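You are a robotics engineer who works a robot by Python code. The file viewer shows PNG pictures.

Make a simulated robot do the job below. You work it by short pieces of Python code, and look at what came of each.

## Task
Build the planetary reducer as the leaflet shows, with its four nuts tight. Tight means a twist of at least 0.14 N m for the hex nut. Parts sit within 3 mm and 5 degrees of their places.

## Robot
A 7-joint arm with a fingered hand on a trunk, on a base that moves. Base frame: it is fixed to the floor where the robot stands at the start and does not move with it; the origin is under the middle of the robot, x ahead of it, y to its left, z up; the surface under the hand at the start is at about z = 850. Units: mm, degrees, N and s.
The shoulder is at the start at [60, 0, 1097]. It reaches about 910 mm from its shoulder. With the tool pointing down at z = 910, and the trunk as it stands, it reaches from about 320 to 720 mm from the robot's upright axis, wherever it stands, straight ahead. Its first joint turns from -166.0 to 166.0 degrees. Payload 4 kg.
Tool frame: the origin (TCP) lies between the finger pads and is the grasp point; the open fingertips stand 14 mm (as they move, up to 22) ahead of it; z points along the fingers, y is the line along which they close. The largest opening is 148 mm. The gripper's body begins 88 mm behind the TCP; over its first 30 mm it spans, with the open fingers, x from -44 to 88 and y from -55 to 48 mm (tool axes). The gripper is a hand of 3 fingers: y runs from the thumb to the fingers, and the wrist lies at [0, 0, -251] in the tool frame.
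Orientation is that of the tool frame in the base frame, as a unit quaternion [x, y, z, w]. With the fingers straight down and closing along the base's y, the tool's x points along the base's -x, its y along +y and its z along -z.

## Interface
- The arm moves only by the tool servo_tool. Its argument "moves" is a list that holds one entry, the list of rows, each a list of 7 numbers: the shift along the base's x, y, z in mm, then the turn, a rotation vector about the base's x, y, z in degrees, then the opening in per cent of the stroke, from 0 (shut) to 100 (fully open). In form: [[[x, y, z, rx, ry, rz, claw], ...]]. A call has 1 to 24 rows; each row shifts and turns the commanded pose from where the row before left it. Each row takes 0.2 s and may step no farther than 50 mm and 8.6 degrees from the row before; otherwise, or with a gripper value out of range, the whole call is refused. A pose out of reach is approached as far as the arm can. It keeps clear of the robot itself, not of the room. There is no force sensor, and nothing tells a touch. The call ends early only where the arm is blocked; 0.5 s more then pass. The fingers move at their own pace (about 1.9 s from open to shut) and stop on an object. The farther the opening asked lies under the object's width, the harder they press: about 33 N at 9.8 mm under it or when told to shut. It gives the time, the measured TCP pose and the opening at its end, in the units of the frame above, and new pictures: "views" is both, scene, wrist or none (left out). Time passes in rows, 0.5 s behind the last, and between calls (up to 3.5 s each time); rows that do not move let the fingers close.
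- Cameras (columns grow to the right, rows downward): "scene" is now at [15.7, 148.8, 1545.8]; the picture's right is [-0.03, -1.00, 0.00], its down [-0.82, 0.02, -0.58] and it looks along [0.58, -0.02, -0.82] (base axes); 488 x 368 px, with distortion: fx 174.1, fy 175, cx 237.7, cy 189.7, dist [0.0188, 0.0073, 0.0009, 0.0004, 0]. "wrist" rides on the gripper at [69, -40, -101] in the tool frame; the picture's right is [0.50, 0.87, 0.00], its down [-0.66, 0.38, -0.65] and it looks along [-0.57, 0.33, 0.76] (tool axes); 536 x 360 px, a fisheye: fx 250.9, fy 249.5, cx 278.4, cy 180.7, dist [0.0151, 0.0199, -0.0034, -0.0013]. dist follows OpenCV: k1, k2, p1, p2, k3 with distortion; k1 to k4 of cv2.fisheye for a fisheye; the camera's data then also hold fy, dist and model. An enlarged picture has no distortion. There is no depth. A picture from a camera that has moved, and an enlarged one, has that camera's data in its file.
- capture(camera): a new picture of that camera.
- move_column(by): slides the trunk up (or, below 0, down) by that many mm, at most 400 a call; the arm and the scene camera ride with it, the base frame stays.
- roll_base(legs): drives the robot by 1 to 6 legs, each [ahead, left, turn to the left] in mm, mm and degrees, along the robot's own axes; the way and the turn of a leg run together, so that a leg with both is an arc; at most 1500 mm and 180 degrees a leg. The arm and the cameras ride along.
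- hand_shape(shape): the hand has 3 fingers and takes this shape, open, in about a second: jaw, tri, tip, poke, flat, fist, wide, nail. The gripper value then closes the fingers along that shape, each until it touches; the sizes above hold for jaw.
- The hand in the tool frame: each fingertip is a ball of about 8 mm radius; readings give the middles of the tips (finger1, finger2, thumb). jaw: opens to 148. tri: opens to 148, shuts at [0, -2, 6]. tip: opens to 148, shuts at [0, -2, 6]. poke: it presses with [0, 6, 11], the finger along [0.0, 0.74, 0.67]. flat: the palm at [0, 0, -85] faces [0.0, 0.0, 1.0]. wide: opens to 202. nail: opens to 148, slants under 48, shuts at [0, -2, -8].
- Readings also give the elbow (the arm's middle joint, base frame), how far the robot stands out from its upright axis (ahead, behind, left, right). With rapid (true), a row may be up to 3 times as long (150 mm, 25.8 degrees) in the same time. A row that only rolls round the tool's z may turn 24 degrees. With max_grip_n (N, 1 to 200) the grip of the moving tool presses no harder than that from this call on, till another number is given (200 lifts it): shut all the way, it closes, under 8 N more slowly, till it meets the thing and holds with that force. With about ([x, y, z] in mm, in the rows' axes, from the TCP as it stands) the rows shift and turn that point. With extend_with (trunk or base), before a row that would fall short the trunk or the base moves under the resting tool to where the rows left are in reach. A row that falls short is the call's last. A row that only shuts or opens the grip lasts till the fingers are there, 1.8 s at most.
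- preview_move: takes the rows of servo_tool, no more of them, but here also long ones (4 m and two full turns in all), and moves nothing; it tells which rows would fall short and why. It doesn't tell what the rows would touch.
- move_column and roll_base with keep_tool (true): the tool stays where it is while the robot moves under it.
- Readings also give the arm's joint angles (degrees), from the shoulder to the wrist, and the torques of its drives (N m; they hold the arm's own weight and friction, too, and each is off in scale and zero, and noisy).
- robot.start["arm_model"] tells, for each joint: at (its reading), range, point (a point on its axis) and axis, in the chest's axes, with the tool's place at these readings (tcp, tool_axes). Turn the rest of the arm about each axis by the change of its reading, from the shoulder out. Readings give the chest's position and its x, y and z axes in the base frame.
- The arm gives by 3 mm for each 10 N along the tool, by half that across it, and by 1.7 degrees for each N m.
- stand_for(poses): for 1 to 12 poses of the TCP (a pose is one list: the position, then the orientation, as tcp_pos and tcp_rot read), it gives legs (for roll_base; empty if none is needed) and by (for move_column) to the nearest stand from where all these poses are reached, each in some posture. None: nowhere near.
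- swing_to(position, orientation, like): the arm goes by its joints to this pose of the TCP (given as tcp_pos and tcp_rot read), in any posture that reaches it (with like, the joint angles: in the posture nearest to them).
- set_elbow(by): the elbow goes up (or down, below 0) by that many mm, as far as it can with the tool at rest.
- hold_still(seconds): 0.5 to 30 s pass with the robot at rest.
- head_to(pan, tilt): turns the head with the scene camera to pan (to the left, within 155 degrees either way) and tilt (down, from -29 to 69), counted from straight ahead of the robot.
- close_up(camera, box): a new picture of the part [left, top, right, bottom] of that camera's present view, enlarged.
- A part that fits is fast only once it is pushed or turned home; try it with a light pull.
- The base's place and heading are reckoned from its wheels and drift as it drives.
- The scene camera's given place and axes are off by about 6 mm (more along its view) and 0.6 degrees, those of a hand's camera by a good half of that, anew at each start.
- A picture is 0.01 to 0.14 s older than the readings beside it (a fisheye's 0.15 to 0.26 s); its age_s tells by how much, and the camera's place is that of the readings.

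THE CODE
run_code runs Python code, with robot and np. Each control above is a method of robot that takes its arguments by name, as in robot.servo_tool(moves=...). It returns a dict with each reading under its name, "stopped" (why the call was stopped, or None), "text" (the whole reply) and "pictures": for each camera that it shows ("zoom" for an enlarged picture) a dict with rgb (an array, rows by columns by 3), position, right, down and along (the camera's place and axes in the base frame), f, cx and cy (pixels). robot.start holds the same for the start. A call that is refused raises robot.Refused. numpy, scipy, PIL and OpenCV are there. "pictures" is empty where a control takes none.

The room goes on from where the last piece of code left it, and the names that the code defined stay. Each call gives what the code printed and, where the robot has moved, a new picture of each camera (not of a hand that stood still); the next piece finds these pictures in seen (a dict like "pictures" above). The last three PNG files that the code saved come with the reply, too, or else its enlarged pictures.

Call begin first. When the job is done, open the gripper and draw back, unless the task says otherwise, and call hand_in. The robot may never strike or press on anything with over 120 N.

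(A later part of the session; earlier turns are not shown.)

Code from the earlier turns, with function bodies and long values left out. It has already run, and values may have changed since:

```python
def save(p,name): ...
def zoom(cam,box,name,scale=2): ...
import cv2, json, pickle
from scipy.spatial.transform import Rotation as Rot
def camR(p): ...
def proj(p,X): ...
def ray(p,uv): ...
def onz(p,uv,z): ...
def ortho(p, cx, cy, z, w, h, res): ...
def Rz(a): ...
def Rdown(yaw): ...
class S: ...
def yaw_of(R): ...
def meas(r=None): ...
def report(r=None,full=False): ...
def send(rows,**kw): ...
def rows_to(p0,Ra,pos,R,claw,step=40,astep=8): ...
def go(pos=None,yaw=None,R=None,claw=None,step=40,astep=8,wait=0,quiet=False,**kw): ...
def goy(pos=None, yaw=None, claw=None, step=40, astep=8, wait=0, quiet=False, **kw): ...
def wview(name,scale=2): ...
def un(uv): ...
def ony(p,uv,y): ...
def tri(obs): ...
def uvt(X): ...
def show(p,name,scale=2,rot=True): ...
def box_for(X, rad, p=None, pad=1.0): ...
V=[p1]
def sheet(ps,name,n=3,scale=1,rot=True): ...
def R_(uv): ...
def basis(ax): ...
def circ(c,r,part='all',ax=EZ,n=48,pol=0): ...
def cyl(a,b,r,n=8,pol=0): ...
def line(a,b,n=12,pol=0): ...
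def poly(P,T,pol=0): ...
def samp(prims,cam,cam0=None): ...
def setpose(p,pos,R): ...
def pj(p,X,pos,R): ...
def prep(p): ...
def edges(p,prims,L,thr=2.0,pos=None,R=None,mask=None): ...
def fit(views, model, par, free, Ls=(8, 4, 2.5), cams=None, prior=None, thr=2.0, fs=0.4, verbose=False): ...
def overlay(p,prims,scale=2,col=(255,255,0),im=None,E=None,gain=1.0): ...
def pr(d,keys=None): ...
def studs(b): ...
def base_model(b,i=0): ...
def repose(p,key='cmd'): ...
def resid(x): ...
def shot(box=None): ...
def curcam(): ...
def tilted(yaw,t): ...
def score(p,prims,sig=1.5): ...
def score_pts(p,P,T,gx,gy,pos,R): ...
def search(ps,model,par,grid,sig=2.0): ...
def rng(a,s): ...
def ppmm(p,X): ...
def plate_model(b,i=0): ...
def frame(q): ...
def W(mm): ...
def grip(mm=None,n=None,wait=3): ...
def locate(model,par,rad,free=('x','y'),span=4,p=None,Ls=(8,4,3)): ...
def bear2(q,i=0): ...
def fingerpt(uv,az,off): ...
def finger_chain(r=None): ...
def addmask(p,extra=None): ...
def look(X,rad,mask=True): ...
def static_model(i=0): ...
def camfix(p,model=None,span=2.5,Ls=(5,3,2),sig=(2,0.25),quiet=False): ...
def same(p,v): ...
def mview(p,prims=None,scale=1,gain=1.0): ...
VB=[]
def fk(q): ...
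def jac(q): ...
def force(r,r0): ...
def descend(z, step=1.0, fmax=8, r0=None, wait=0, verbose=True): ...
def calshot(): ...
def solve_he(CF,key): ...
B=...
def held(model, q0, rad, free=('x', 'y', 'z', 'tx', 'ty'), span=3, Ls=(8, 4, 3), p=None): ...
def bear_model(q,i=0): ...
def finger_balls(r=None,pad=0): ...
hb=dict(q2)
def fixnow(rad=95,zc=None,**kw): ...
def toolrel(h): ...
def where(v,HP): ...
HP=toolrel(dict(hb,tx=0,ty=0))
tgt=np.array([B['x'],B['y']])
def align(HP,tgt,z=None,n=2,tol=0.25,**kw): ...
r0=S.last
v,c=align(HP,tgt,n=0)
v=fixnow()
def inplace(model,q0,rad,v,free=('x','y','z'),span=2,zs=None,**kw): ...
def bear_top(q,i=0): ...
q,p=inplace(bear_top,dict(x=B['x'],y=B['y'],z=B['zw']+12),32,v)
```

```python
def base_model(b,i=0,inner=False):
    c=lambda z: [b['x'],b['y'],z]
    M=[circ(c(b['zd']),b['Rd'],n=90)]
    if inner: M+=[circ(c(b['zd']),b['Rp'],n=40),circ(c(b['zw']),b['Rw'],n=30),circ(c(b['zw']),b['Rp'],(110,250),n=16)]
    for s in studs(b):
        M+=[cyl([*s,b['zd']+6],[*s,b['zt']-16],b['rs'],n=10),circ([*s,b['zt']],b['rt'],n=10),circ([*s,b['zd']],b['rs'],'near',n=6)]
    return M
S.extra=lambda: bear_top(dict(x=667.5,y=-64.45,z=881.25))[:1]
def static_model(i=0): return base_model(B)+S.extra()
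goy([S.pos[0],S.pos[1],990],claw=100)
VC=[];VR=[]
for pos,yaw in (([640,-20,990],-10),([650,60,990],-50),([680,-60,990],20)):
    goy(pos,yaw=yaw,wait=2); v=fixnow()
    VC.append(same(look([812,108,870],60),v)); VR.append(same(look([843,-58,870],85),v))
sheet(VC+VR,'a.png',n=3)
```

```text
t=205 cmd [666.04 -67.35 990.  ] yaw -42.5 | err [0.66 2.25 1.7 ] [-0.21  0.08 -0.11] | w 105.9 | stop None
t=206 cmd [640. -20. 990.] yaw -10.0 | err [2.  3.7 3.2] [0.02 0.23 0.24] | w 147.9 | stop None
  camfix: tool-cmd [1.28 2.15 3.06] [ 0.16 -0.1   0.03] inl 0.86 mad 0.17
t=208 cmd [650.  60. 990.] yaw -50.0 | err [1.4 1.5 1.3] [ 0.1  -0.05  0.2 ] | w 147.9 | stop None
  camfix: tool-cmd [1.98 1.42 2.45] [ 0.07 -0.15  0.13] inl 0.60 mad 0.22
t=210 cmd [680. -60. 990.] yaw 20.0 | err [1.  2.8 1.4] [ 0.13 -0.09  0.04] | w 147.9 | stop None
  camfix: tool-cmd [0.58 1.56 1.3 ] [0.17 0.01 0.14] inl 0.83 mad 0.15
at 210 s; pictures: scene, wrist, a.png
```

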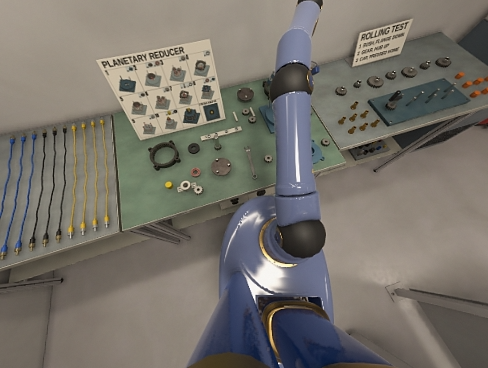

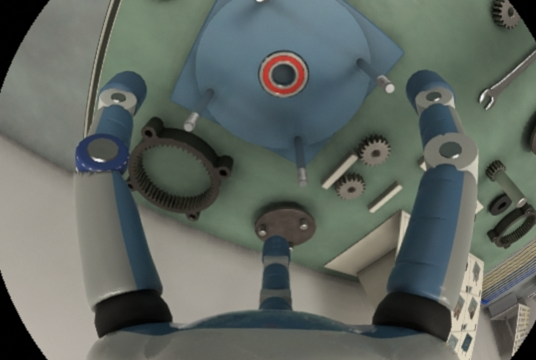

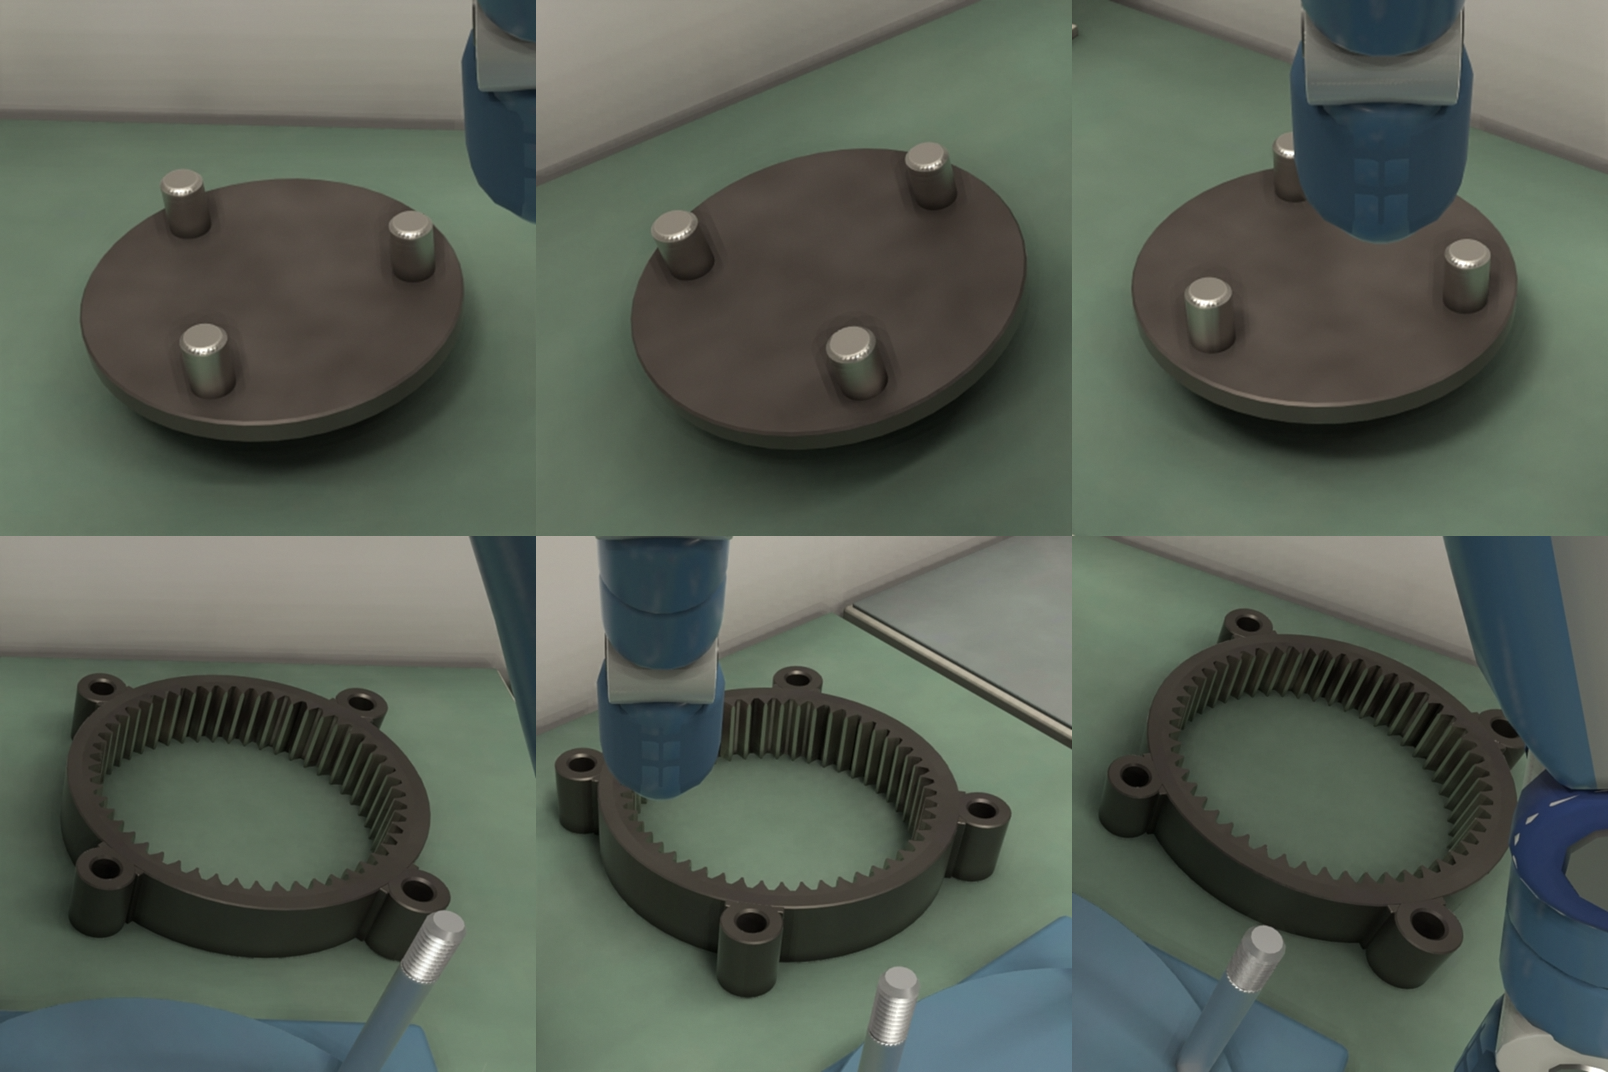

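```python
pins=[tri([(VC[0],R_((205,336))),(VC[1],R_((851-536,341))),(VC[2],R_((1208-1072,290)))]),tri([(VC[0],R_((412,223))),(VC[1],R_((927-536,155))),(VC[2],R_((1467-1072,251)))]),tri([(VC[0],R_((182,180))),(VC[1],R_((675-536,223)))])]
print(pins)
lugs=[tri([(VR[0],R_((106,868-536))),(VR[1],R_((752-536,921-536))),(VR[2],R_((1135-1072,775-536)))]),tri([(VR[0],R_((418,890-536))),(VR[1],R_((982-536,809-536))),(VR[2],R_((1430-1072,925-536)))]),tri([(VR[0],R_((362,701-536))),(VR[1],R_((798-536,678-536)))]),tri([(VR[0],R_((102,687-536))),(VR[1],R_((582-536,763-536))),(VR[2],R_((1248-1072,623-536)))])]
print(lugs)
CD=dict(Rc=42.5,th=5,Rpin=33,rp=4.8,hp=14,rpt=3.7)
def pinpos(q,d=None):
    d=d or CD; c,R=frame(q); return [c+R@np.array([d['Rpin']*np.cos(k*2*np.pi/3),d['Rpin']*np.sin(k*2*np.pi/3),0]) for k in range(3)]
def carrier_model(q,i=0):
    d=dict(CD); d.update({k:q[k] for k in CD if k in q}); c,R=frame(q); ax=R[:,2]
    M=[circ(c-0.2*ax,d['Rc'],(75,285),n=50,ax=ax),circ(c-(d['th']-.2)*ax,d['Rc'],(-60,60),n=24,ax=ax)]
    for P in pinpos(q,d): M+=[circ(P+d['hp']*ax,d['rpt'],n=12,ax=ax),cyl(P+2*ax,P+(d['hp']-2)*ax,d['rp'],n=6),circ(P,d['rp'],'near',n=8,ax=ax)]
    return M
PP=np.array([p[0] for p in pins]); c=PP.mean(0)
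C1=dict(CD,x=c[0],y=c[1],z=c[2]-14,a=np.degrees(np.arctan2(*(PP[0]-c)[[1,0]])),Rpin=np.linalg.norm(PP-c,axis=1).mean())
C1=search(VC,carrier_model,C1,dict(Rc=rng(3,0.5),th=rng(1.5,0.5)))
C1,_,info=fit(VC,carrier_model,C1,['x','y','z','a']+list(CD),Ls=(8,4,3),cams=(0.3,0.05)); pr(C1); print(info['inl'])
RD=dict(Ro=60,H=24,Rl=68.08,rl=8.5,rh=4.5)
def lugpos(q,d=None):
    d=d or RD; c,R=frame(q); return [c+R@np.array([d['Rl']*np.cos(k*np.pi/2),d['Rl']*np.sin(k*np.pi/2),0]) for k in range(4)]
def ring_model(q,i=0):
    d=dict(RD); d.update({k:q[k] for k in RD if k in q}); c,R=frame(q); ax=R[:,2]
    M=[circ(c-0.2*ax,d['Ro'],(70,290),n=70,ax=ax),circ(c-(d['H']-.2)*ax,d['Ro'],(-50,50),n=30,ax=ax)]
    for P in lugpos(q,d): M+=[circ(P-0.5*ax,d['rh'],n=16,ax=ax),circ(P-.2*ax,d['rl'],(100,260),n=10,ax=ax),cyl(P-2*ax,P-(d['H']-2)*ax,d['rl'],n=6)]
    return M
PP=np.array([p[0] for p in lugs]); c=PP.mean(0)
G1=dict(RD,x=c[0],y=c[1],z=c[2],a=np.degrees(np.arctan2(*(PP[0]-c)[[1,0]])))
G1=search(VR,ring_model,G1,dict(Ro=rng(3,0.5),H=rng(3,1)))
G1,_,info=fit(VR,ring_model,G1,['x','y','z','a']+list(RD),Ls=(6,4,3),cams=(0.3,0.05)); pr(G1); print(info['inl'])
sheet([mview(VC[0],carrier_model(C1)),mview(VR[0],ring_model(G1),gain=1.5),mview(VR[1],ring_model(G1),gain=1.5)],'a.png')
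```

```text
[(array([772.13, 106.28, 885.8 ]), [0.28, 0.21, 0.34]), (array([823.11,  80.76, 885.53]), [0.3, 0.16, 0.2]), (array([820.39, 137.94, 885.34]), [0.11, 0.11])]
[(array([793.09, -19.9 , 873.04]), [0.19, 0.06, 0.15]), (array([ 817.76, -113.6 ,  871.86]), [0.16, 0.11, 0.14]), (array([910.8 , -89.78, 872.68]), [0.19, 0.19]), (array([886.49,   3.72, 872.89]), [0.12, 0.08, 0.1])]
{'Rc': 43.81, 'th': 5.6, 'Rpin': 33.02, 'rp': 4.9, 'hp': 13.64, 'rpt': 4.08, 'x': 804.84, 'y': 108.43, 'z': 872.87, 'a': -176.63}
[0.8470588235294118, 0.8352941176470589, 0.7294117647058823]
{'Ro': 60.94, 'H': 23.41, 'Rl': 67.99, 'rl': 9.38, 'rh': 4.47, 'x': 851.58, 'y': -54.72, 'z': 873.21, 'a': 149.18}
[0.8214285714285714, 0.7420634920634921, 0.5595238095238095]
at 210 s; pictures: a.png
```

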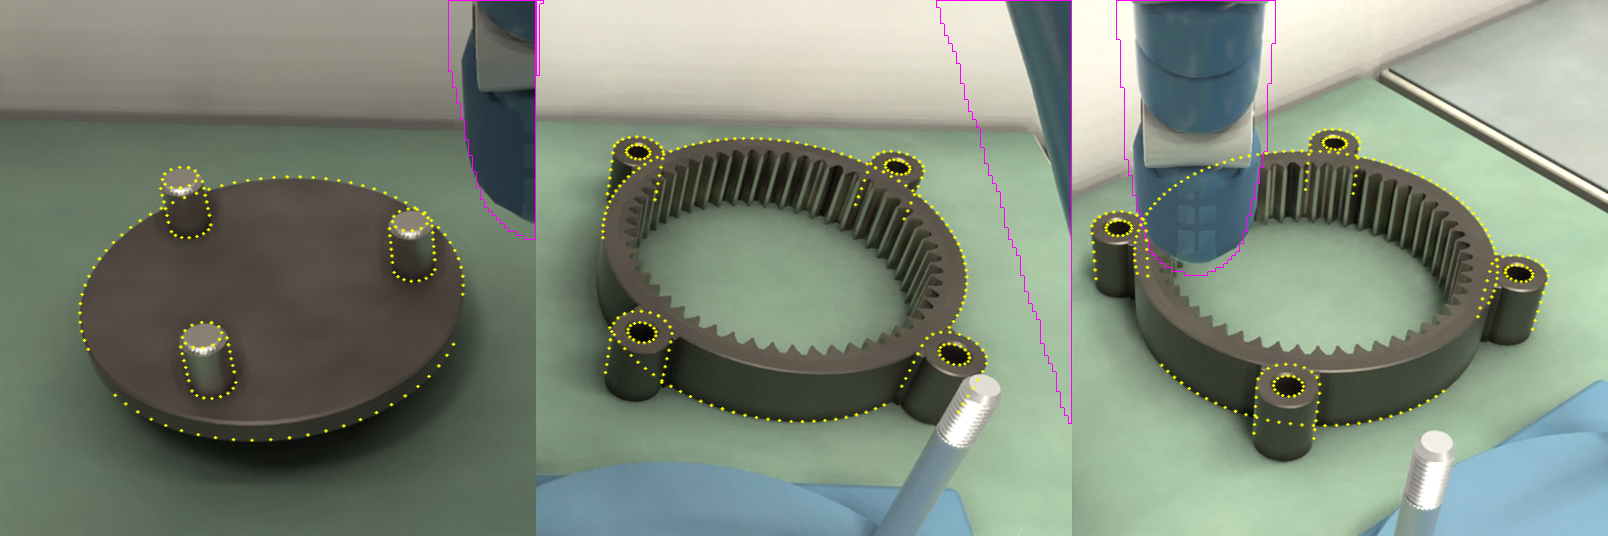

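```python
CD.update({k:C1[k] for k in CD}); RD.update({k:G1[k] for k in RD}); RD['Rl']=68.05
goy([600,0,1000],yaw=-30)
def prev(pos,R):
    rv=Rot.from_matrix(R@S.R.T).as_rotvec(degrees=True)
    return robot.preview_move(moves=[[[float(x) for x in list(np.array(pos)-S.pos)+list(rv)+[S.claw]]]])
for x,t in ((715,0),(725,0),(735,0),(745,5),(755,5),(770,10),(780,10)):
    r=prev([x,0,880],tilted(-30,t)); print(x,t,r['text'][:200].replace('\n',' | '))
goy([380,-200,1100])
ps=robot.capture(camera='scene')['pictures']['scene']
o=ortho(ps,0,0,885,700,700,1.0).copy()
for k in range(-300,301,100):
    cv2.line(o,(350-k,0),(350-k,699),(255,255,0),1); cv2.line(o,(0,350-k),(699,350-k),(255,255,0),1)
show(o,'a.png',1,False)
```

```text
t=212 cmd [ 600.   -0. 1000.] yaw -30.0 | err [-0.7  2.2  1.7] [-0.01 -0.47 -0.13] | w 147.9 | stop None
715 0 every row is in reach | fingertips at the last pose, as now bent (base frame): [[675.0, 73.0, 876.0], [798.0, 2.0, 876.0], [675.0, -69.0, 876.0]]
725 0 every row is in reach | fingertips at the last pose, as now bent (base frame): [[685.0, 73.0, 876.0], [808.0, 2.0, 876.0], [685.0, -69.0, 876.0]]
735 0 would fall short: row 1 (row 1: the arm is stretched; short by 18.0 mm and 0.0 degrees; no clear posture reaches the last pose from here; it does with the base 100.0 mm ahead and 0.0 to the left; it d
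745 5 every row is in reach | fingertips at the last pose, as now bent (base frame): [[705.0, 73.0, 872.0], [828.0, 2.0, 883.0], [706.0, -69.0, 872.0]]
755 5 would fall short: row 1 (row 1: the arm is stretched; short by 17.0 mm and 0.0 degrees; no clear posture reaches the last pose from here; it does with the base 100.0 mm ahead and 0.0 to the left; it d
770 10 would fall short: row 1 (row 1: the arm is stretched; short by 6.0 mm and 0.0 degrees; no clear posture reaches the last pose from here; it does with the base 100.0 mm ahead and 0.0 to the left; it do
780 10 would fall short: row 1 (row 1: the arm is stretched; short by 23.0 mm and 1.0 degrees; no clear posture reaches the last pose from here; it does with the base 100.0 mm ahead and 0.0 to the left; it d
t=214 cmd [ 380. -200. 1100.] yaw -30.0 | err [1.7 2.7 1. ] [ 0.05 -0.25  0.09] | w 147.9 | stop None
at 214 s; pictures: scene, wrist, a.png
```

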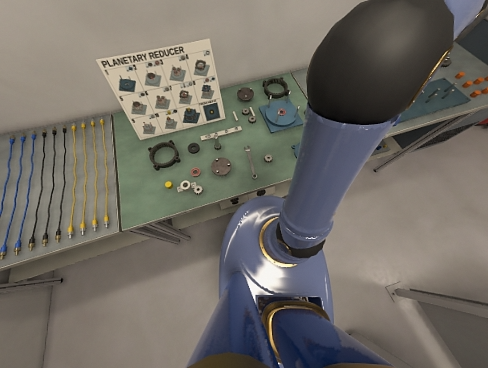

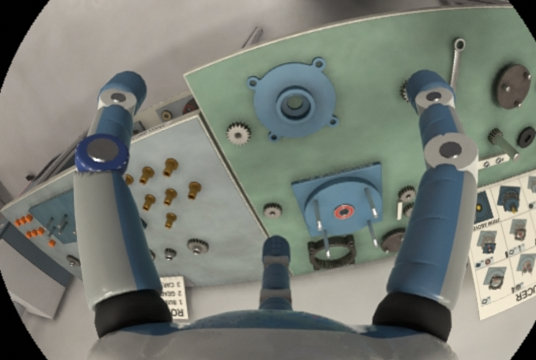

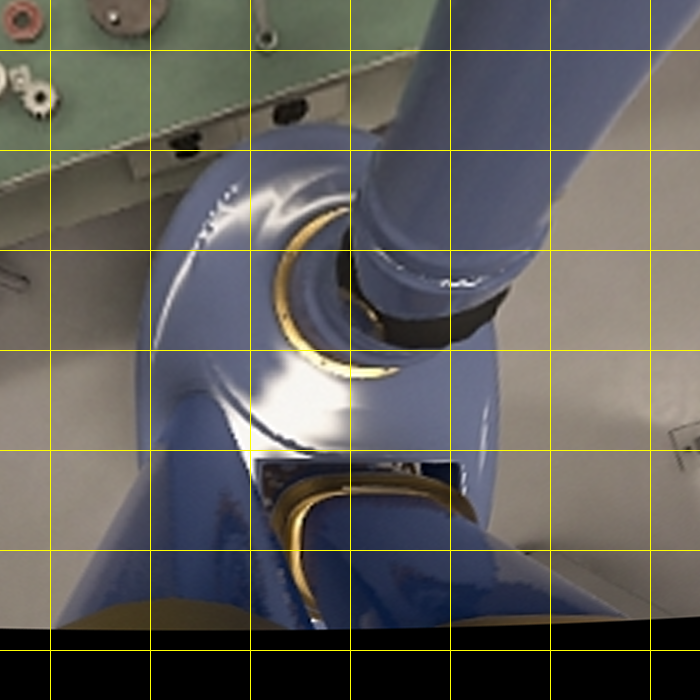

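```python
S.pos=S.pos+[0.8,2.0,1.6]
goy([260,-430,1100],yaw=-170,quiet=True)
goy([270,-450,950],yaw=-283,quiet=True)
go([290,-420,800],R=tilted(77,0),wait=2)
s1_=shot([170,20,400,250])
go([150,-560,800],R=tilted(50,5),wait=2)
s2_=shot([150,20,400,270])
go([250,-470,950],R=Rdown(77),wait=1); S.yaw=-283
show(s1_,'a.png',2); show(s2_,'b.png',2)
```

```text
t=223 cmd [ 290. -420.  800.] yaw 77.0 | err [ 0.4  1.9 -1.3] [0.11 0.23 0.25] | w 147.9 | stop None
t=225 cmd [ 150. -560.  800.] yaw 50.0 | err [-0.1  0.3 -0.4] [ 0.03  0.02 -0.05] | w 147.9 | stop None
t=226 cmd [ 250. -470.  950.] yaw 77.0 | err [ 1.2  1.4 -1.1] [ 0.14 -0.18  0.25] | w 147.9 | stop None
at 226 s; pictures: scene, wrist, a.png, b.png
```

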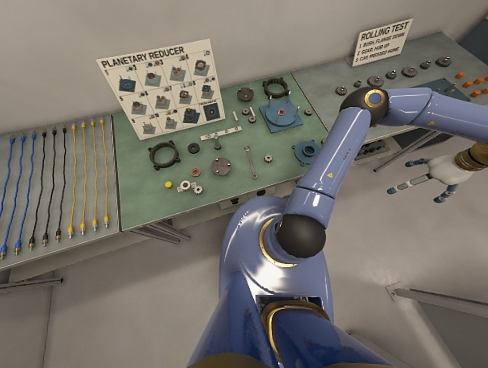

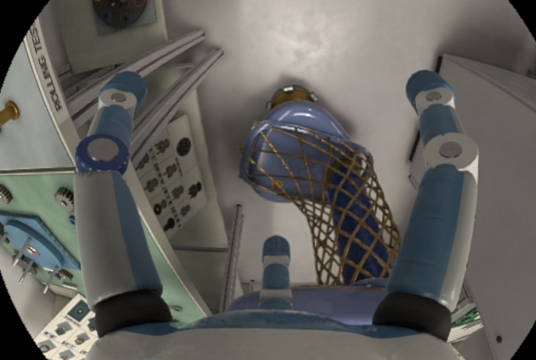

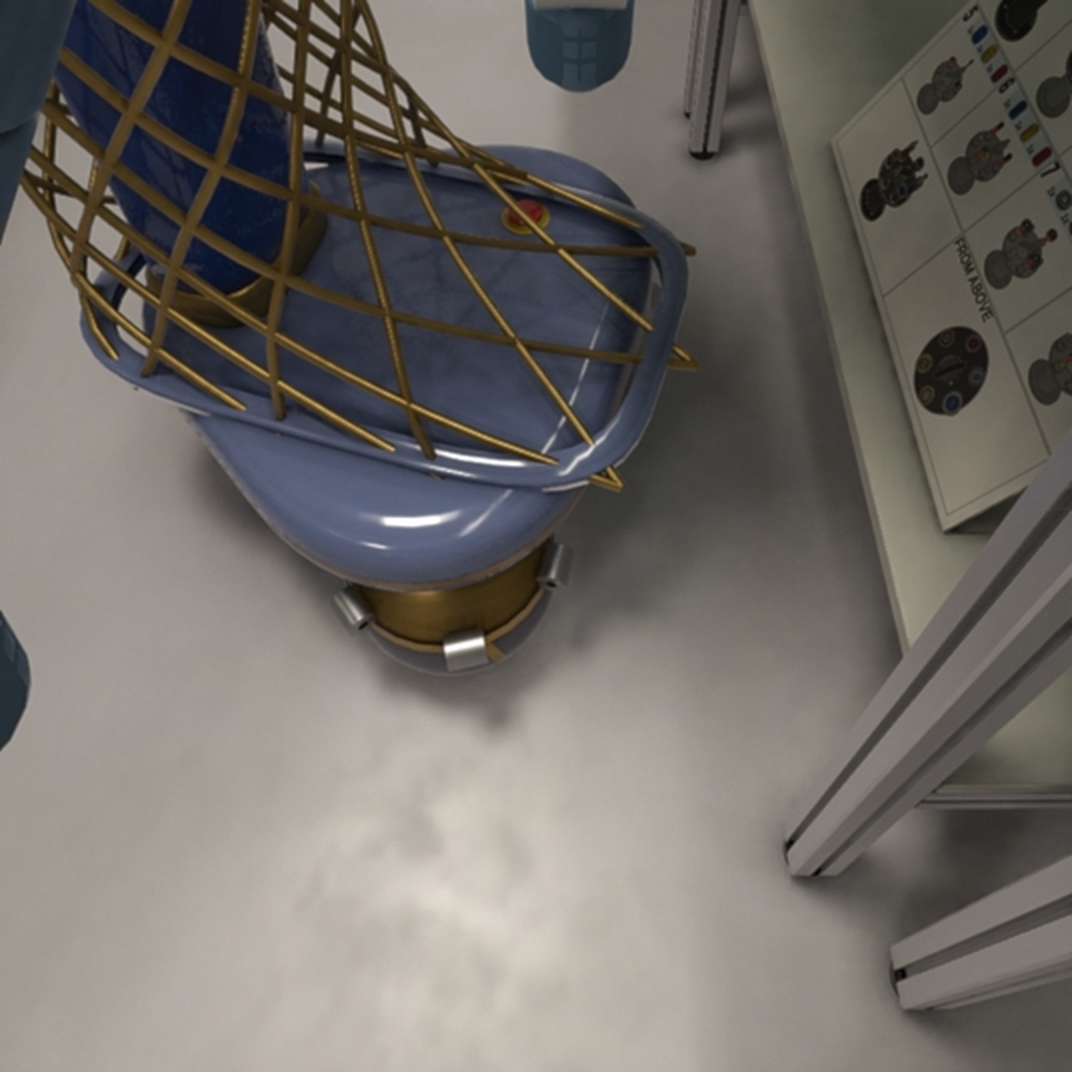

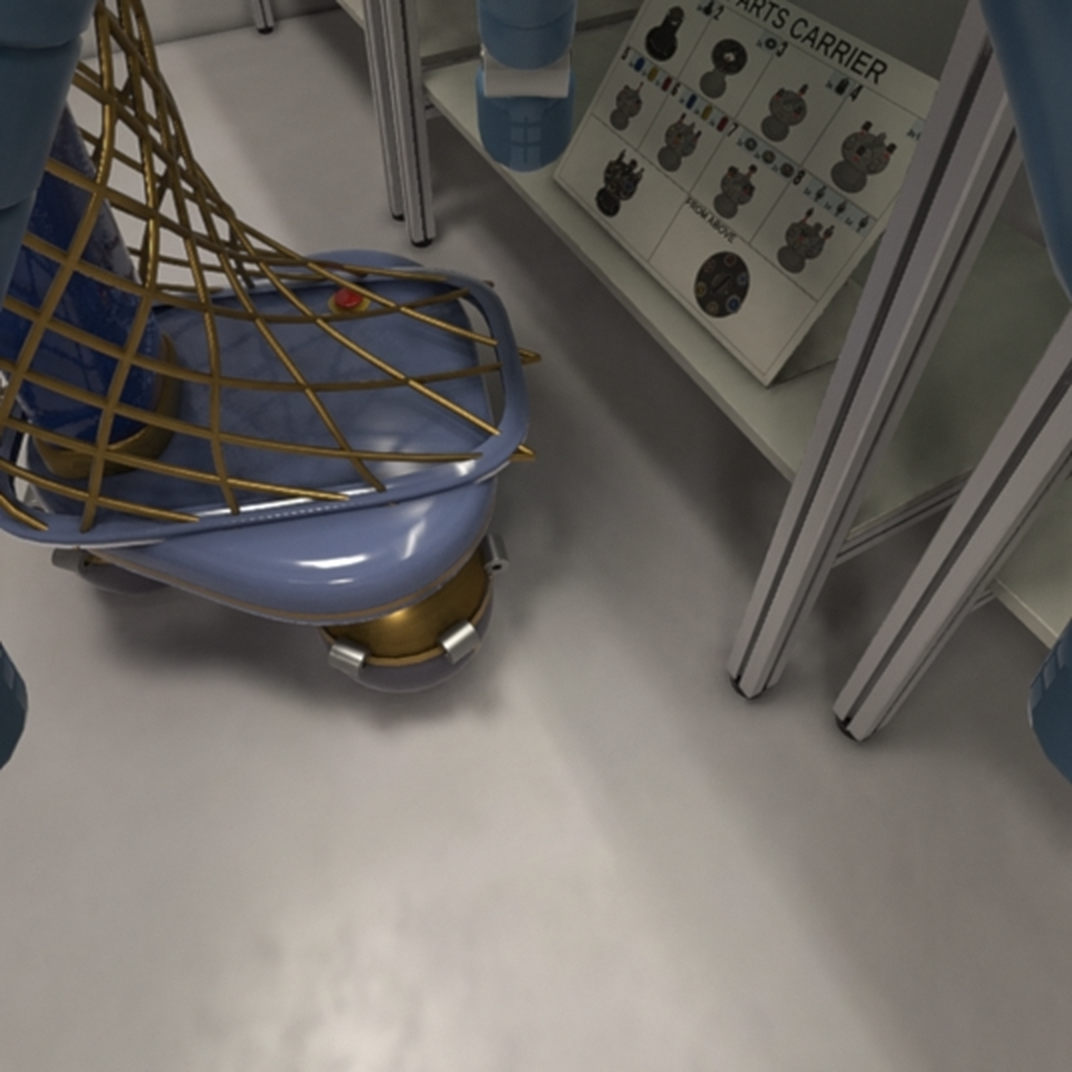

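```python
N_=np.array([np.cos(np.radians(17.55)),np.sin(np.radians(17.55))]); V_=np.array([-N_[1],N_[0]])
def nv(X): X=np.atleast_2d(X); return np.c_[X[:,:2]@N_,X[:,:2]@V_,X[:,2]]
def R2(uv): return 535-(np.array(uv,float)-0.5)/2
for nm,a,b in (('net tip front',(695,367),(540,357)),('net tip right',(620,488),(533,458)),('net tip left',(694,250),(493,284)),('button',(526,210),(347,296)),('leaflet corner R',(945,531),(768,386)),('leaflet corner L',(832,142),(553,178)),('roller',(465,648),(459,640)),('leg foot',(793,875),(750,699)),('far leg',(703,158),(423,246))):
    X,e=tri([(s1_,R2(a)),(s2_,R2(b))]); print(nm,X,'n,v',nv(X)[0],e)
for z in (180,200,220): print(z,'shelf edge',nv(onz(s1_,R2([[800,215],[900,640]]),z))[:,:2].ravel(),nv(onz(s2_,R2([[560,240],[790,482]]),z))[:,:2].ravel())
print('rim',onz(s1_,R2([[686,280],[670,370],[630,450],[590,482],[540,490],[300,435]]),335)[:,:2].round().tolist())
print('body',onz(s1_,R2([[580,495],[520,560],[420,588],[330,570],[250,500]]),240)[:,:2].round().tolist())
print('table edge',nv(onz(VB[2],[[0,0]],850)), nv(onz(repose(V[4]),R_([[20,115],[250,80],[480,42]]),850.4)))
```

```text
net tip front [272.19  -6.94 258.  ] n,v [257.43 -88.69 258.  ] [2.15, 2.15]
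net tip right [ 240.26 -132.5   247.64] n,v [ 189.13 -198.78  247.64] [1.43, 1.43]
net tip left [242.35 134.77 249.44] n,v [271.71  55.42 249.44] [1.14, 1.14]
button [ 70.92 137.5  252.98] n,v [109.08 109.71 252.98] [1.99, 1.99]
leaflet corner R [ 470.52 -130.07  304.29] n,v [ 409.4  -265.9   304.29] [1.67, 1.67]
leaflet corner L [347.49 289.99 285.71] n,v [418.76 171.72 285.71] [2.51, 2.51]
roller [ 146.86 -252.31  141.84] n,v [  63.94 -284.85  141.84] [0.8, 0.8]
leg foot [ 442.39 -306.81   15.83] n,v [ 329.28 -425.93   15.83] [1.7, 1.7]
far leg [183.47 607.77 -39.26] n,v [358.19 524.15 -39.26] [4.06, 4.06]
180 shelf edge [ 406.64  171.09  404.8  -297.03] [ 434.4   176.39  438.98 -302.86]
200 shelf edge [ 399.48  150.76  397.69 -304.4 ] [ 420.41  153.22  424.87 -312.65]
220 shelf edge [ 392.31  130.44  390.57 -311.78] [ 406.43  130.04  410.75 -322.44]
rim [[253.0, 17.0], [261.0, -75.0], [249.0, -151.0], [230.0, -183.0], [199.0, -199.0], [22.0, -207.0]]
body [[212.0, -145.0], [184.0, -210.0], [121.0, -252.0], [51.0, -259.0], [-35.0, -225.0]]
table edge [[ 634.17 -120.96  850.  ]] [[ 275.21 -411.17  850.4 ]
 [ 287.83 -178.77  850.4 ]
 [ 297.32  105.29  850.4 ]]
at 226 s; pictures: none, as the robot has not moved
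```

```python
goy([260,-430,1100],yaw=-170,quiet=True); goy([450,-100,1100],yaw=-40)
def rebase(r):
    S.last=r; p,R=meas(r); y=yaw_of(R); S.yaw=S.yaw+((y-S.yaw+180)%360-180); S.pos=p.copy(); S.R=Rdown(S.yaw)
    print('rebased',S.pos,round(S.yaw,2),'robot',r['robot x, y, heading'],'chest',r['chest position'],'stop',r['stopped'])
r=robot.move_column(by=58); print(r['text']); rebase(r)
r=robot.roll_base(legs=[[0,0,17.5],[0,-190,0],[40,0,0]]); print(r['text']); rebase(r)
print(nv(np.array([r['robot x, y, heading'][:2]+[0]])))
```

```text
t=234 cmd [ 450. -100. 1100.] yaw -40.0 | err [1.3 1.8 0.4] [0.15 0.07 0.01] | w 147.9 | stop None
clock: 234.8
tcp_pos: [451.9, -98.0, 1157.7]
tcp_rot: [0.341, 0.94, 0.0, -0.002]
gripper_width: 147.9
shape: tri
fingertips: [[70.7, 41.5, 6.4], [-70.5, 41.3, 6.5], [-0.4, -81.4, 6.0]]
joint angles: [-47.1, 24.9, -78.9, 100.4, 25.1, 76.1, -87.3]
joint torques: [0.44, -8.12, -3.35, -6.03, 0.07, 0.12, 0.0]
elbow: [184.0, 85.3, 1454.2]
trunk travel left (down, up): [-588.0, 2.0]
robot x, y, heading: [-1.2, -2.3, 0.1]
stands out: [543.0, 285.0, 329.0, 261.0]
chest position: [0.2, -0.0, 1152.4]
chest axes: [[1.0, 0.0, 0.0], [0.0, 1.0, -0.0001], [0.0, 0.0001, 1.0]]
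head pan, tilt: [0.0, 68.7]
rebased [ 451.9  -98.  1157.7] -39.88 robot [-1.2, -2.3, 0.1] chest [0.2, -0.0, 1152.4] stop None
clock: 238.5
tcp_pos: [556.5, -121.9, 1157.5]
tcp_rot: [0.192, 0.981, -0.001, -0.001]
gripper_width: 147.9
shape: tri
fingertips: [[70.7, 41.5, 6.4], [-70.5, 41.3, 6.5], [-0.4, -81.4, 6.0]]
joint angles: [-47.1, 24.8, -78.9, 100.3, 25.1, 76.1, -87.3]
joint torques: [-0.14, -7.95, -3.38, -5.72, 0.1, -0.05, 0.02]
elbow: [247.1, -30.7, 1456.1]
trunk travel left (down, up): [-588.0, 2.0]
robot x, y, heading: [96.3, -166.8, 17.7]
stands out: [543.0, 347.0, 329.0, 300.0]
chest position: [95.9, -166.4, 1152.6]
chest axes: [[0.952, 0.306, 0.0001], [-0.306, 0.952, 0.0], [-0.0001, 0.0, 1.0]]
head pan, tilt: [0.0, 68.7]
rebased [ 556.5 -121.9 1157.5] -22.15 robot [96.3, -166.8, 17.7] chest [95.9, -166.4, 1152.6] stop None
[[  41.52 -188.07    0.  ]]
at 239 s; pictures: scene, wrist
```

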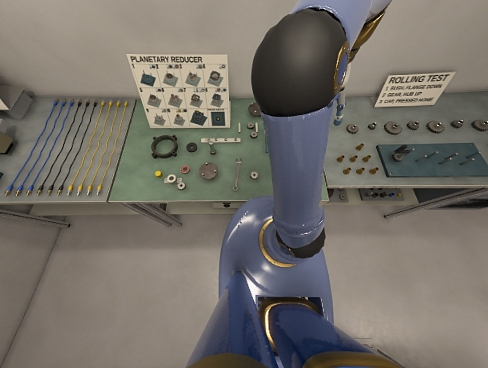

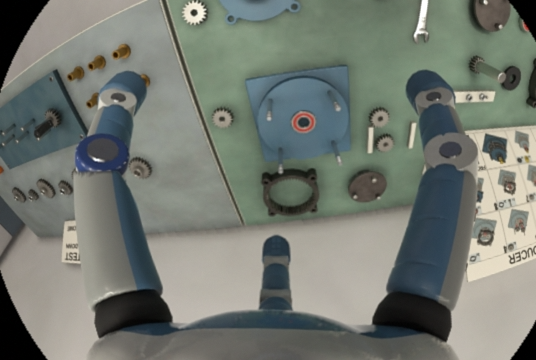

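```python
goy([400,-560,1100],yaw=-160,quiet=True)
goy([380,-600,1000],yaw=-282.5,quiet=True)
go([370,-600,820],R=tilted(77.5,10),wait=2); report(full=True)
s3_=shot([150,20,440,310]); show(s3_,'a.png',2)
go([380,-600,1000],R=Rdown(77.5),wait=1); S.yaw=-282.5
```

```text
t=248 cmd [ 370. -600.  820.] yaw 77.5 | err [ 0.6 -1.1  0.1] [ 0.07 -0.13 -0.14] | w 147.9 | stop None
t=248 cmd [ 370. -600.  820.] yaw 77.5 | err [ 0.6 -1.1  0.1] [ 0.07 -0.13 -0.14] | w 147.9 | stop None
  q [45.1, 87.1, -72.3, 80.6, 78.5, 81.4, 87.3] tau [-0.35, -18.21, -7.69, -0.22, 0.14, 0.07, 0.0] elbow [434.3, -333.0, 1158.1] chest [96.9, -167.9, 1151.6] 
  tips [[70.7, 41.5, 6.4], [-70.5, 41.3, 6.5], [-0.4, -81.4, 6.0]]
t=249 cmd [ 380. -600. 1000.] yaw 77.5 | err [-1.1 -0.1 -0.2] [-0.16  0.02 -0.09] | w 147.9 | stop None
at 249 s; pictures: scene, wrist, a.png
```

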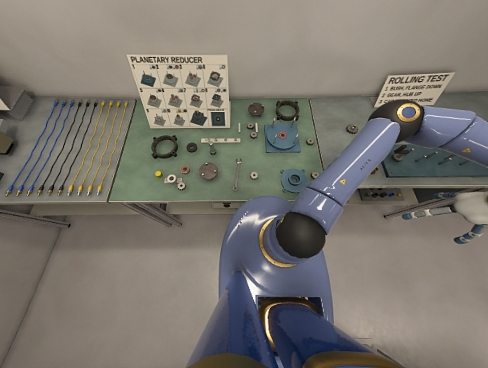

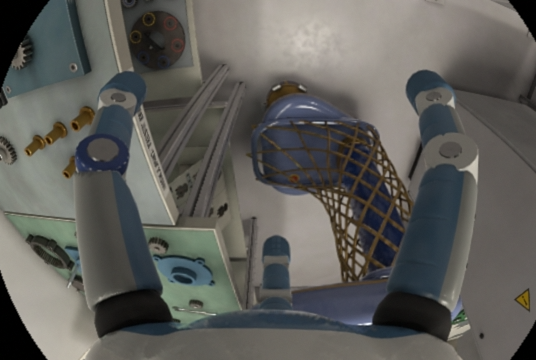

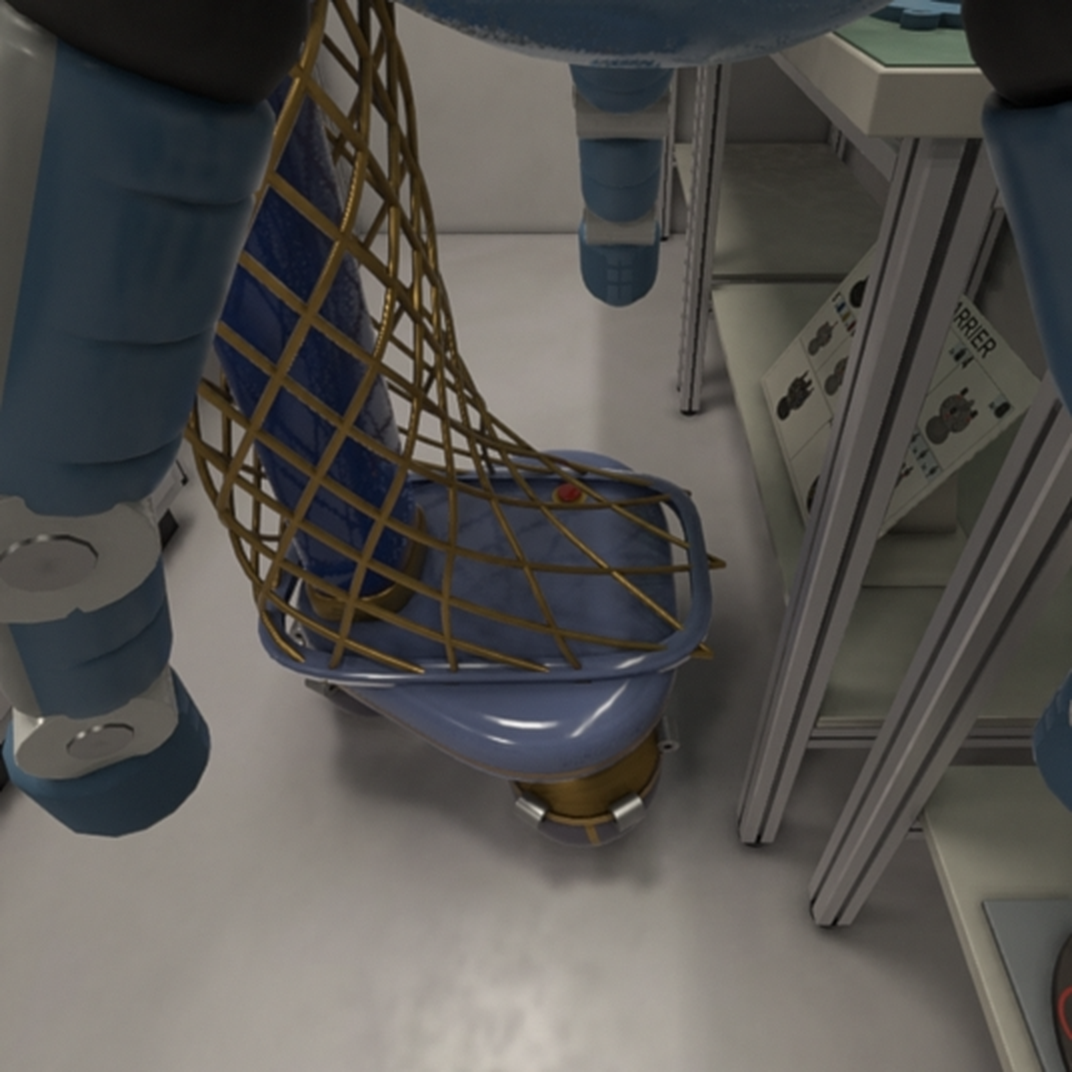

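```python
print('net tips',nv(onz(s3_,R2([[725,563],[712,656],[692,494]]),253)))
print('rim',nv(onz(s3_,R2([[710,600],[700,645]]),253)))
for z in (253,275,295): print('shelf',z,nv(onz(s3_,R2([[714,295],[750,450],[785,595]]),z))[:,:2].ravel())
print('leg feet',nv(onz(s3_,R2([[740,838],[772,842],[683,412]]),0)))
print('table corner',nv(onz(s3_,R2([[882,68],[830,33]]),850)))
print('wheel',nv(onz(s3_,R2([[680,740],[640,810]]),140)))
```

```text
net tips [[ 311.46 -184.46  253.  ]
 [ 279.95 -320.97  253.  ]
 [ 281.61  -56.12  253.  ]]
rim [[ 286.27 -242.99  253.  ]
 [ 268.15 -306.53  253.  ]]
shelf 253 [ 381.79  554.98  377.51   41.77  376.78 -235.64]
shelf 275 [ 374.69  510.29  370.55   14.31  369.84 -253.79]
shelf 295 [ 368.23  469.66  364.22  -10.66  363.54 -270.29]
leg feet [[ 327.5  -408.9     0.  ]
 [ 366.2  -413.65    0.  ]
 [ 328.81  493.65    0.  ]]
table corner [[ 281.5  -452.36  850.  ]
 [ 281.32 -364.71  850.  ]]
wheel [[ 248.82 -357.09  140.  ]
 [ 199.69 -436.69  140.  ]]
at 249 s; pictures: none, as the robot has not moved
```

```python
goy([400,-560,1100],yaw=-160,quiet=True); goy([600,-100,1080],yaw=-12.45,quiet=True)
r=robot.roll_base(legs=[[32,0,0]]); rebase(r); print(nv(np.array([r['robot x, y, heading'][:2]+[0]])),r['stands out'])
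goy([650,-70,1000],yaw=-12.45,wait=2)
p=look([B['x'],B['y'],890],110)
def relocate(p):
    q=search(p,lambda q,i:base_model(q),B,dict(x=rng(14,1.5),y=rng(14,1.5)),3.0)
    q=search(p,lambda q,i:base_model(q),q,dict(x=rng(2,.5),y=rng(2,.5),a=rng(1.5,0.3)),1.5)
    q,_,info=fit([p],lambda q,i:base_model(q),q,['x','y','a'],Ls=(5,3,2),cams=(0.7,0.1)); pr(q,'xya'); print(info['inl']); return q
q=relocate(p); show(mview(p,base_model(q)),'a.png',1)
```

```text
rebased [ 629.5  -89.1 1078.6] -12.4 robot [127.1, -155.2, 17.8] chest [126.4, -156.6, 1151.7] stop None
[[  74.39 -186.3     0.  ]] [592.0, 353.0, 329.0, 301.0]
t=260 cmd [ 650.  -70. 1000.] yaw -12.4 | err [ 0.4 -0.7  0.9] [-0.09  0.24  0.05] | w 147.9 | stop None
{'x': 665.59, 'y': -61.96, 'a': 17.55}
[0.8803418803418803]
at 260 s; pictures: scene, wrist, a.png
```

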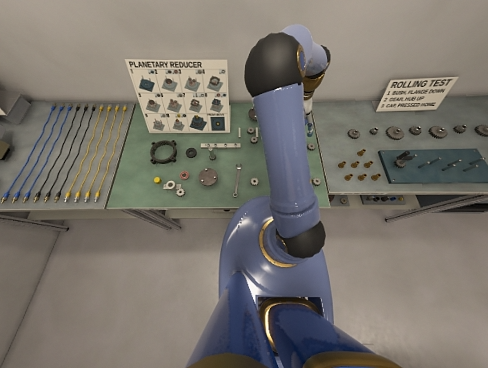

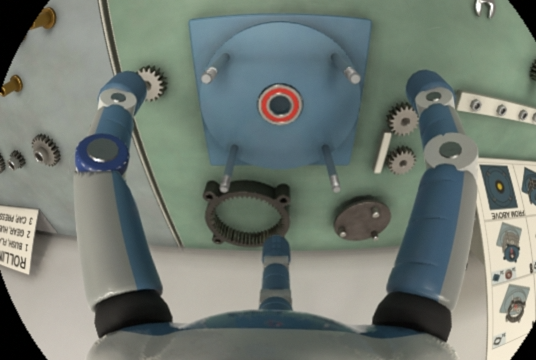

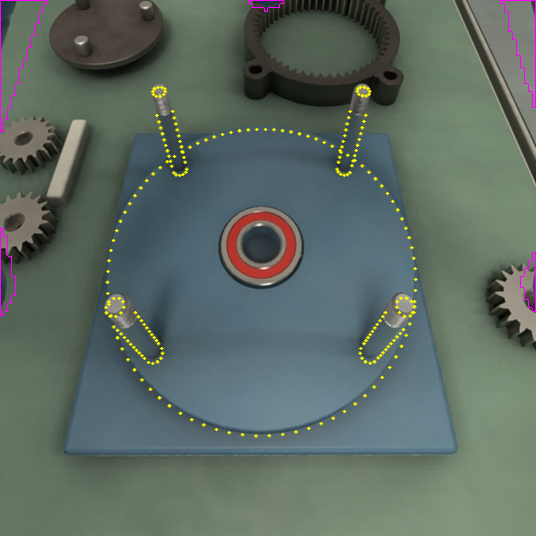

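```python
S.off=np.array([B['x']-q['x'],B['y']-q['y'],0]); S.pos=S.pos+S.off
def meas(r=None):
    r=r or S.last
    return np.array(r['tcp_pos'],float)+S.off,Rot.from_quat(r['tcp_rot']).as_matrix()
print('wall',nv(onz(VC[0],R_([[20,116],[250,122],[450,127]]),850.4)))
def lean(yaw,t,az):
    a=np.radians(az); return Rot.from_rotvec(t*np.array([np.sin(a),-np.cos(a),0]),degrees=True).as_matrix()@Rdown(yaw)
goy([720,60,1000],yaw=-72.45,claw=W(110)); report(full=True)
for t in (0,1,2,3,4):
    for z in (877,930):
        r=prev([804.8,108.4,z],lean(-72.45,t,21)); print(t,z,r['text'][:110].replace('\n',' | '))
```

```text
wall [[ 901.18  -47.23  850.4 ]
 [ 900.73 -113.85  850.4 ]
 [ 900.44 -171.22  850.4 ]]
t=262 cmd [ 720.   60. 1000.] yaw -72.5 | err [-2.04  0.42 -0.6 ] [-0.07  0.48 -0.14] | w 110.7 | stop None
t=262 cmd [ 720.   60. 1000.] yaw -72.5 | err [-2.04  0.42 -0.6 ] [-0.07  0.48 -0.14] | w 110.7 | stop None
  q [-32.6, 59.7, -59.9, 70.5, 50.2, 76.6, -24.1] tau [-0.09, -18.21, -5.22, -3.89, 0.22, 0.0, 0.04] elbow [398.2, 71.0, 1302.7] chest [126.2, -157.3, 1151.6] 
  tips [[54.0, 30.9, 5.7], [-54.0, 32.0, 6.1], [-0.3, -62.1, 6.3]]
0 877 would fall short: row 1 (row 1: the arm is stretched; short by 7.0 mm and 0.0 degrees; no clear posture reache
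0 930 would fall short: row 1 (row 1: the arm is stretched; short by 6.0 mm and 0.0 degrees; no clear posture reache
1 877 every row is in reach | fingertips at the last pose, as now bent (base frame): [[816.0, 172.0, 872.0], [849.0, 6
1 930 every row is in reach | fingertips at the last pose, as now bent (base frame): [[816.0, 172.0, 925.0], [849.0, 6
2 877 every row is in reach | fingertips at the last pose, as now bent (base frame): [[816.0, 172.0, 873.0], [849.0, 6
2 930 every row is in reach | fingertips at the last pose, as now bent (base frame): [[816.0, 172.0, 926.0], [849.0, 6
3 877 every row is in reach | fingertips at the last pose, as now bent (base frame): [[816.0, 172.0, 873.0], [850.0, 6
3 930 every row is in reach | fingertips at the last pose, as now bent (base frame): [[816.0, 172.0, 926.0], [850.0, 6
4 877 every row is in reach | fingertips at the last pose, as now bent (base frame): [[816.0, 172.0, 874.0], [850.0, 7
4 930 every row is in reach | fingertips at the last pose, as now bent (base frame): [[816.0, 172.0, 927.0], [850.0, 7
at 262 s; pictures: scene, wrist
```

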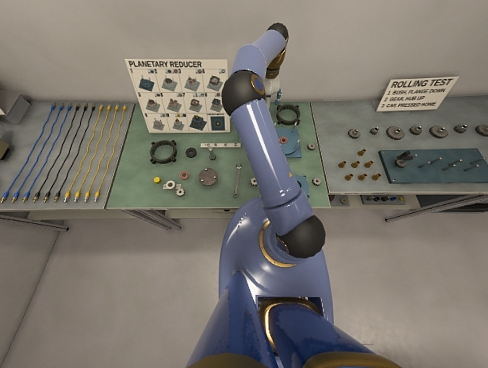

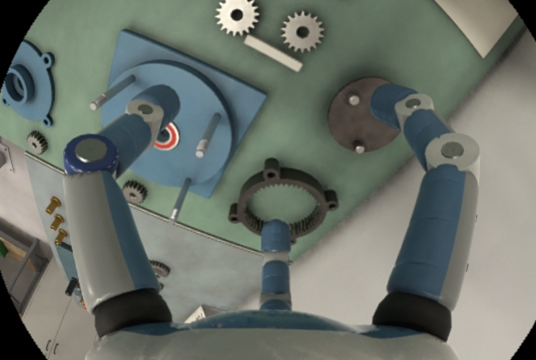

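```python
Rl=lean(-72.45,2,21)
go([800,106,950],R=Rl,step=25); go([804.8,108.4,912],step=15,wait=2); report(full=True)
C1={k:C1[k] for k in 'xyza'}
c1,p=locate(carrier_model,C1,60,free=('x','y','z','a'))
show(mview(p,carrier_model(c1)),'a.png',1.5)
```

```text
t=263 cmd [800. 106. 950.] yaw -72.5 | err [-0.14 -0.98 -0.4 ] [-0.06  0.25  0.11] | w 110.8 | stop None
t=264 cmd [804.8 108.4 912. ] yaw -72.5 | err [-0.34  0.22 -0.5 ] [0.1  0.27 0.27] | w 110.8 | stop None
t=264 cmd [804.8 108.4 912. ] yaw -72.5 | err [-0.34  0.22 -0.5 ] [0.1  0.27 0.27] | w 110.8 | stop None
  q [-13.9, 81.4, -52.6, 25.2, 52.6, 81.3, -6.0] tau [-0.32, -22.28, -2.76, -3.53, 0.22, -0.08, 0.01] elbow [485.9, 14.2, 1181.3] chest [126.2, -157.1, 1151.6] 
  tips [[54.0, 30.9, 5.7], [-54.0, 32.0, 6.1], [0.1, -62.8, 5.6]]
  locate {'x': 806.23, 'y': 109.1, 'z': 873.36, 'a': -176.93} inl 0.77 mad 0.24
at 264 s; pictures: scene, wrist, a.png
```

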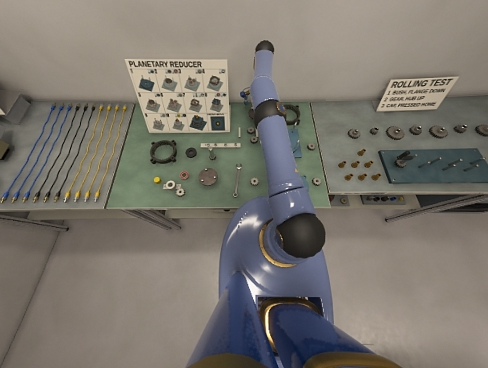

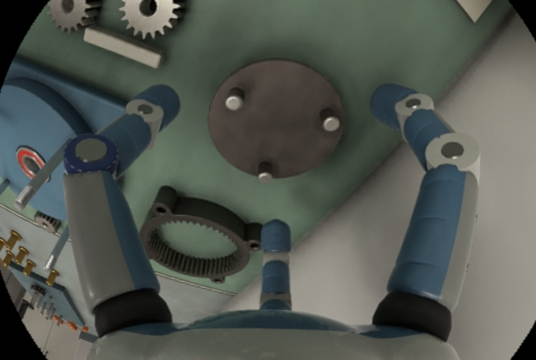

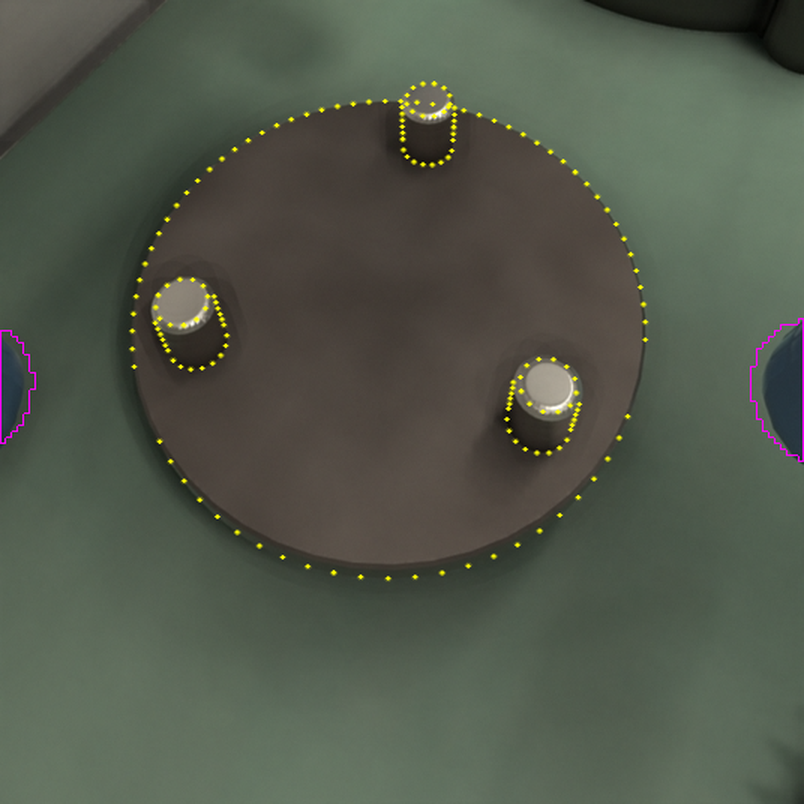

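```python
print(HP[0]); GC=np.array([HP[0][0],HP[0][1],0])
def over(c,z,R=None):
    R=S.R if R is None else R; g=R@GC; return np.array([c['x']-g[0],c['y']-g[1],z])
go(over(c1,890),step=12,quiet=True); go(over(c1,875.8),step=6,wait=1)
c2,p=locate(carrier_model,c1,60,free=('x','y','z','a'))
assert np.hypot(c2['x']-c1['x'],c2['y']-c1['y'])<3
go(over(c2,c2['z']+2.5),wait=1); r0=S.last
grip(96); grip(None,15)
go(S.pos+[0,0,6],step=3,wait=1); go(S.pos+[-4,-1,24],step=8,wait=1); print(force(S.last,r0))
hc,q,p=held(carrier_model,dict(x=0,y=0,z=-2.5,a=c2['a'],tx=0,ty=0),60,free=('x','y','z','a','tx','ty'))
show(mview(p,carrier_model(q)),'a.png',1.5)
```

```text
[0.63 0.8  3.83]
t=266 cmd [805.66 108.25 875.8 ] yaw -72.5 | err [-0.39  0.76 -0.2 ] [0.1  0.27 0.27] | w 110.8 | stop None
  locate {'x': 806.02, 'y': 108.68, 'z': 871.51, 'a': -176.88} inl 0.76 mad 0.33
t=267 cmd [805.45 107.83 874.01] yaw -72.5 | err [ 0.22  0.68 -0.81] [0.1  0.27 0.27] | w 110.8 | stop None
  grip w 95.4 [[47.7, 27.8, 5.7], [-47.9, 26.2, 5.4], [0.4, -55.6, 5.7]] stop None
  grip w 80.0 [[43.2, 24.8, 6.5], [-42.0, 23.5, 6.5], [-0.7, -46.4, 6.1]] stop None
t=272 cmd [805.45 107.83 880.01] yaw -72.5 | err [ 0.12 -0.52  1.49] [0.1  0.27 0.27] | w 80.0 | stop None
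t=273 cmd [801.45 106.83 904.01] yaw -72.5 | err [-0.98  0.98  1.39] [0.1  0.27 0.27] | w 79.9 | stop None
[ 0.6   0.19 -4.3 ]
  locate {'x': 802.09, 'y': 108.05, 'z': 903.77, 'a': -176.4, 'tx': -0.26, 'ty': 0.89} inl 0.71 mad 0.29
  held {'x': 0.64, 'y': 1.22, 'z': -0.24, 'a': -176.4, 'tx': -0.26, 'ty': 0.89}
at 273 s; pictures: scene, wrist, a.png
```

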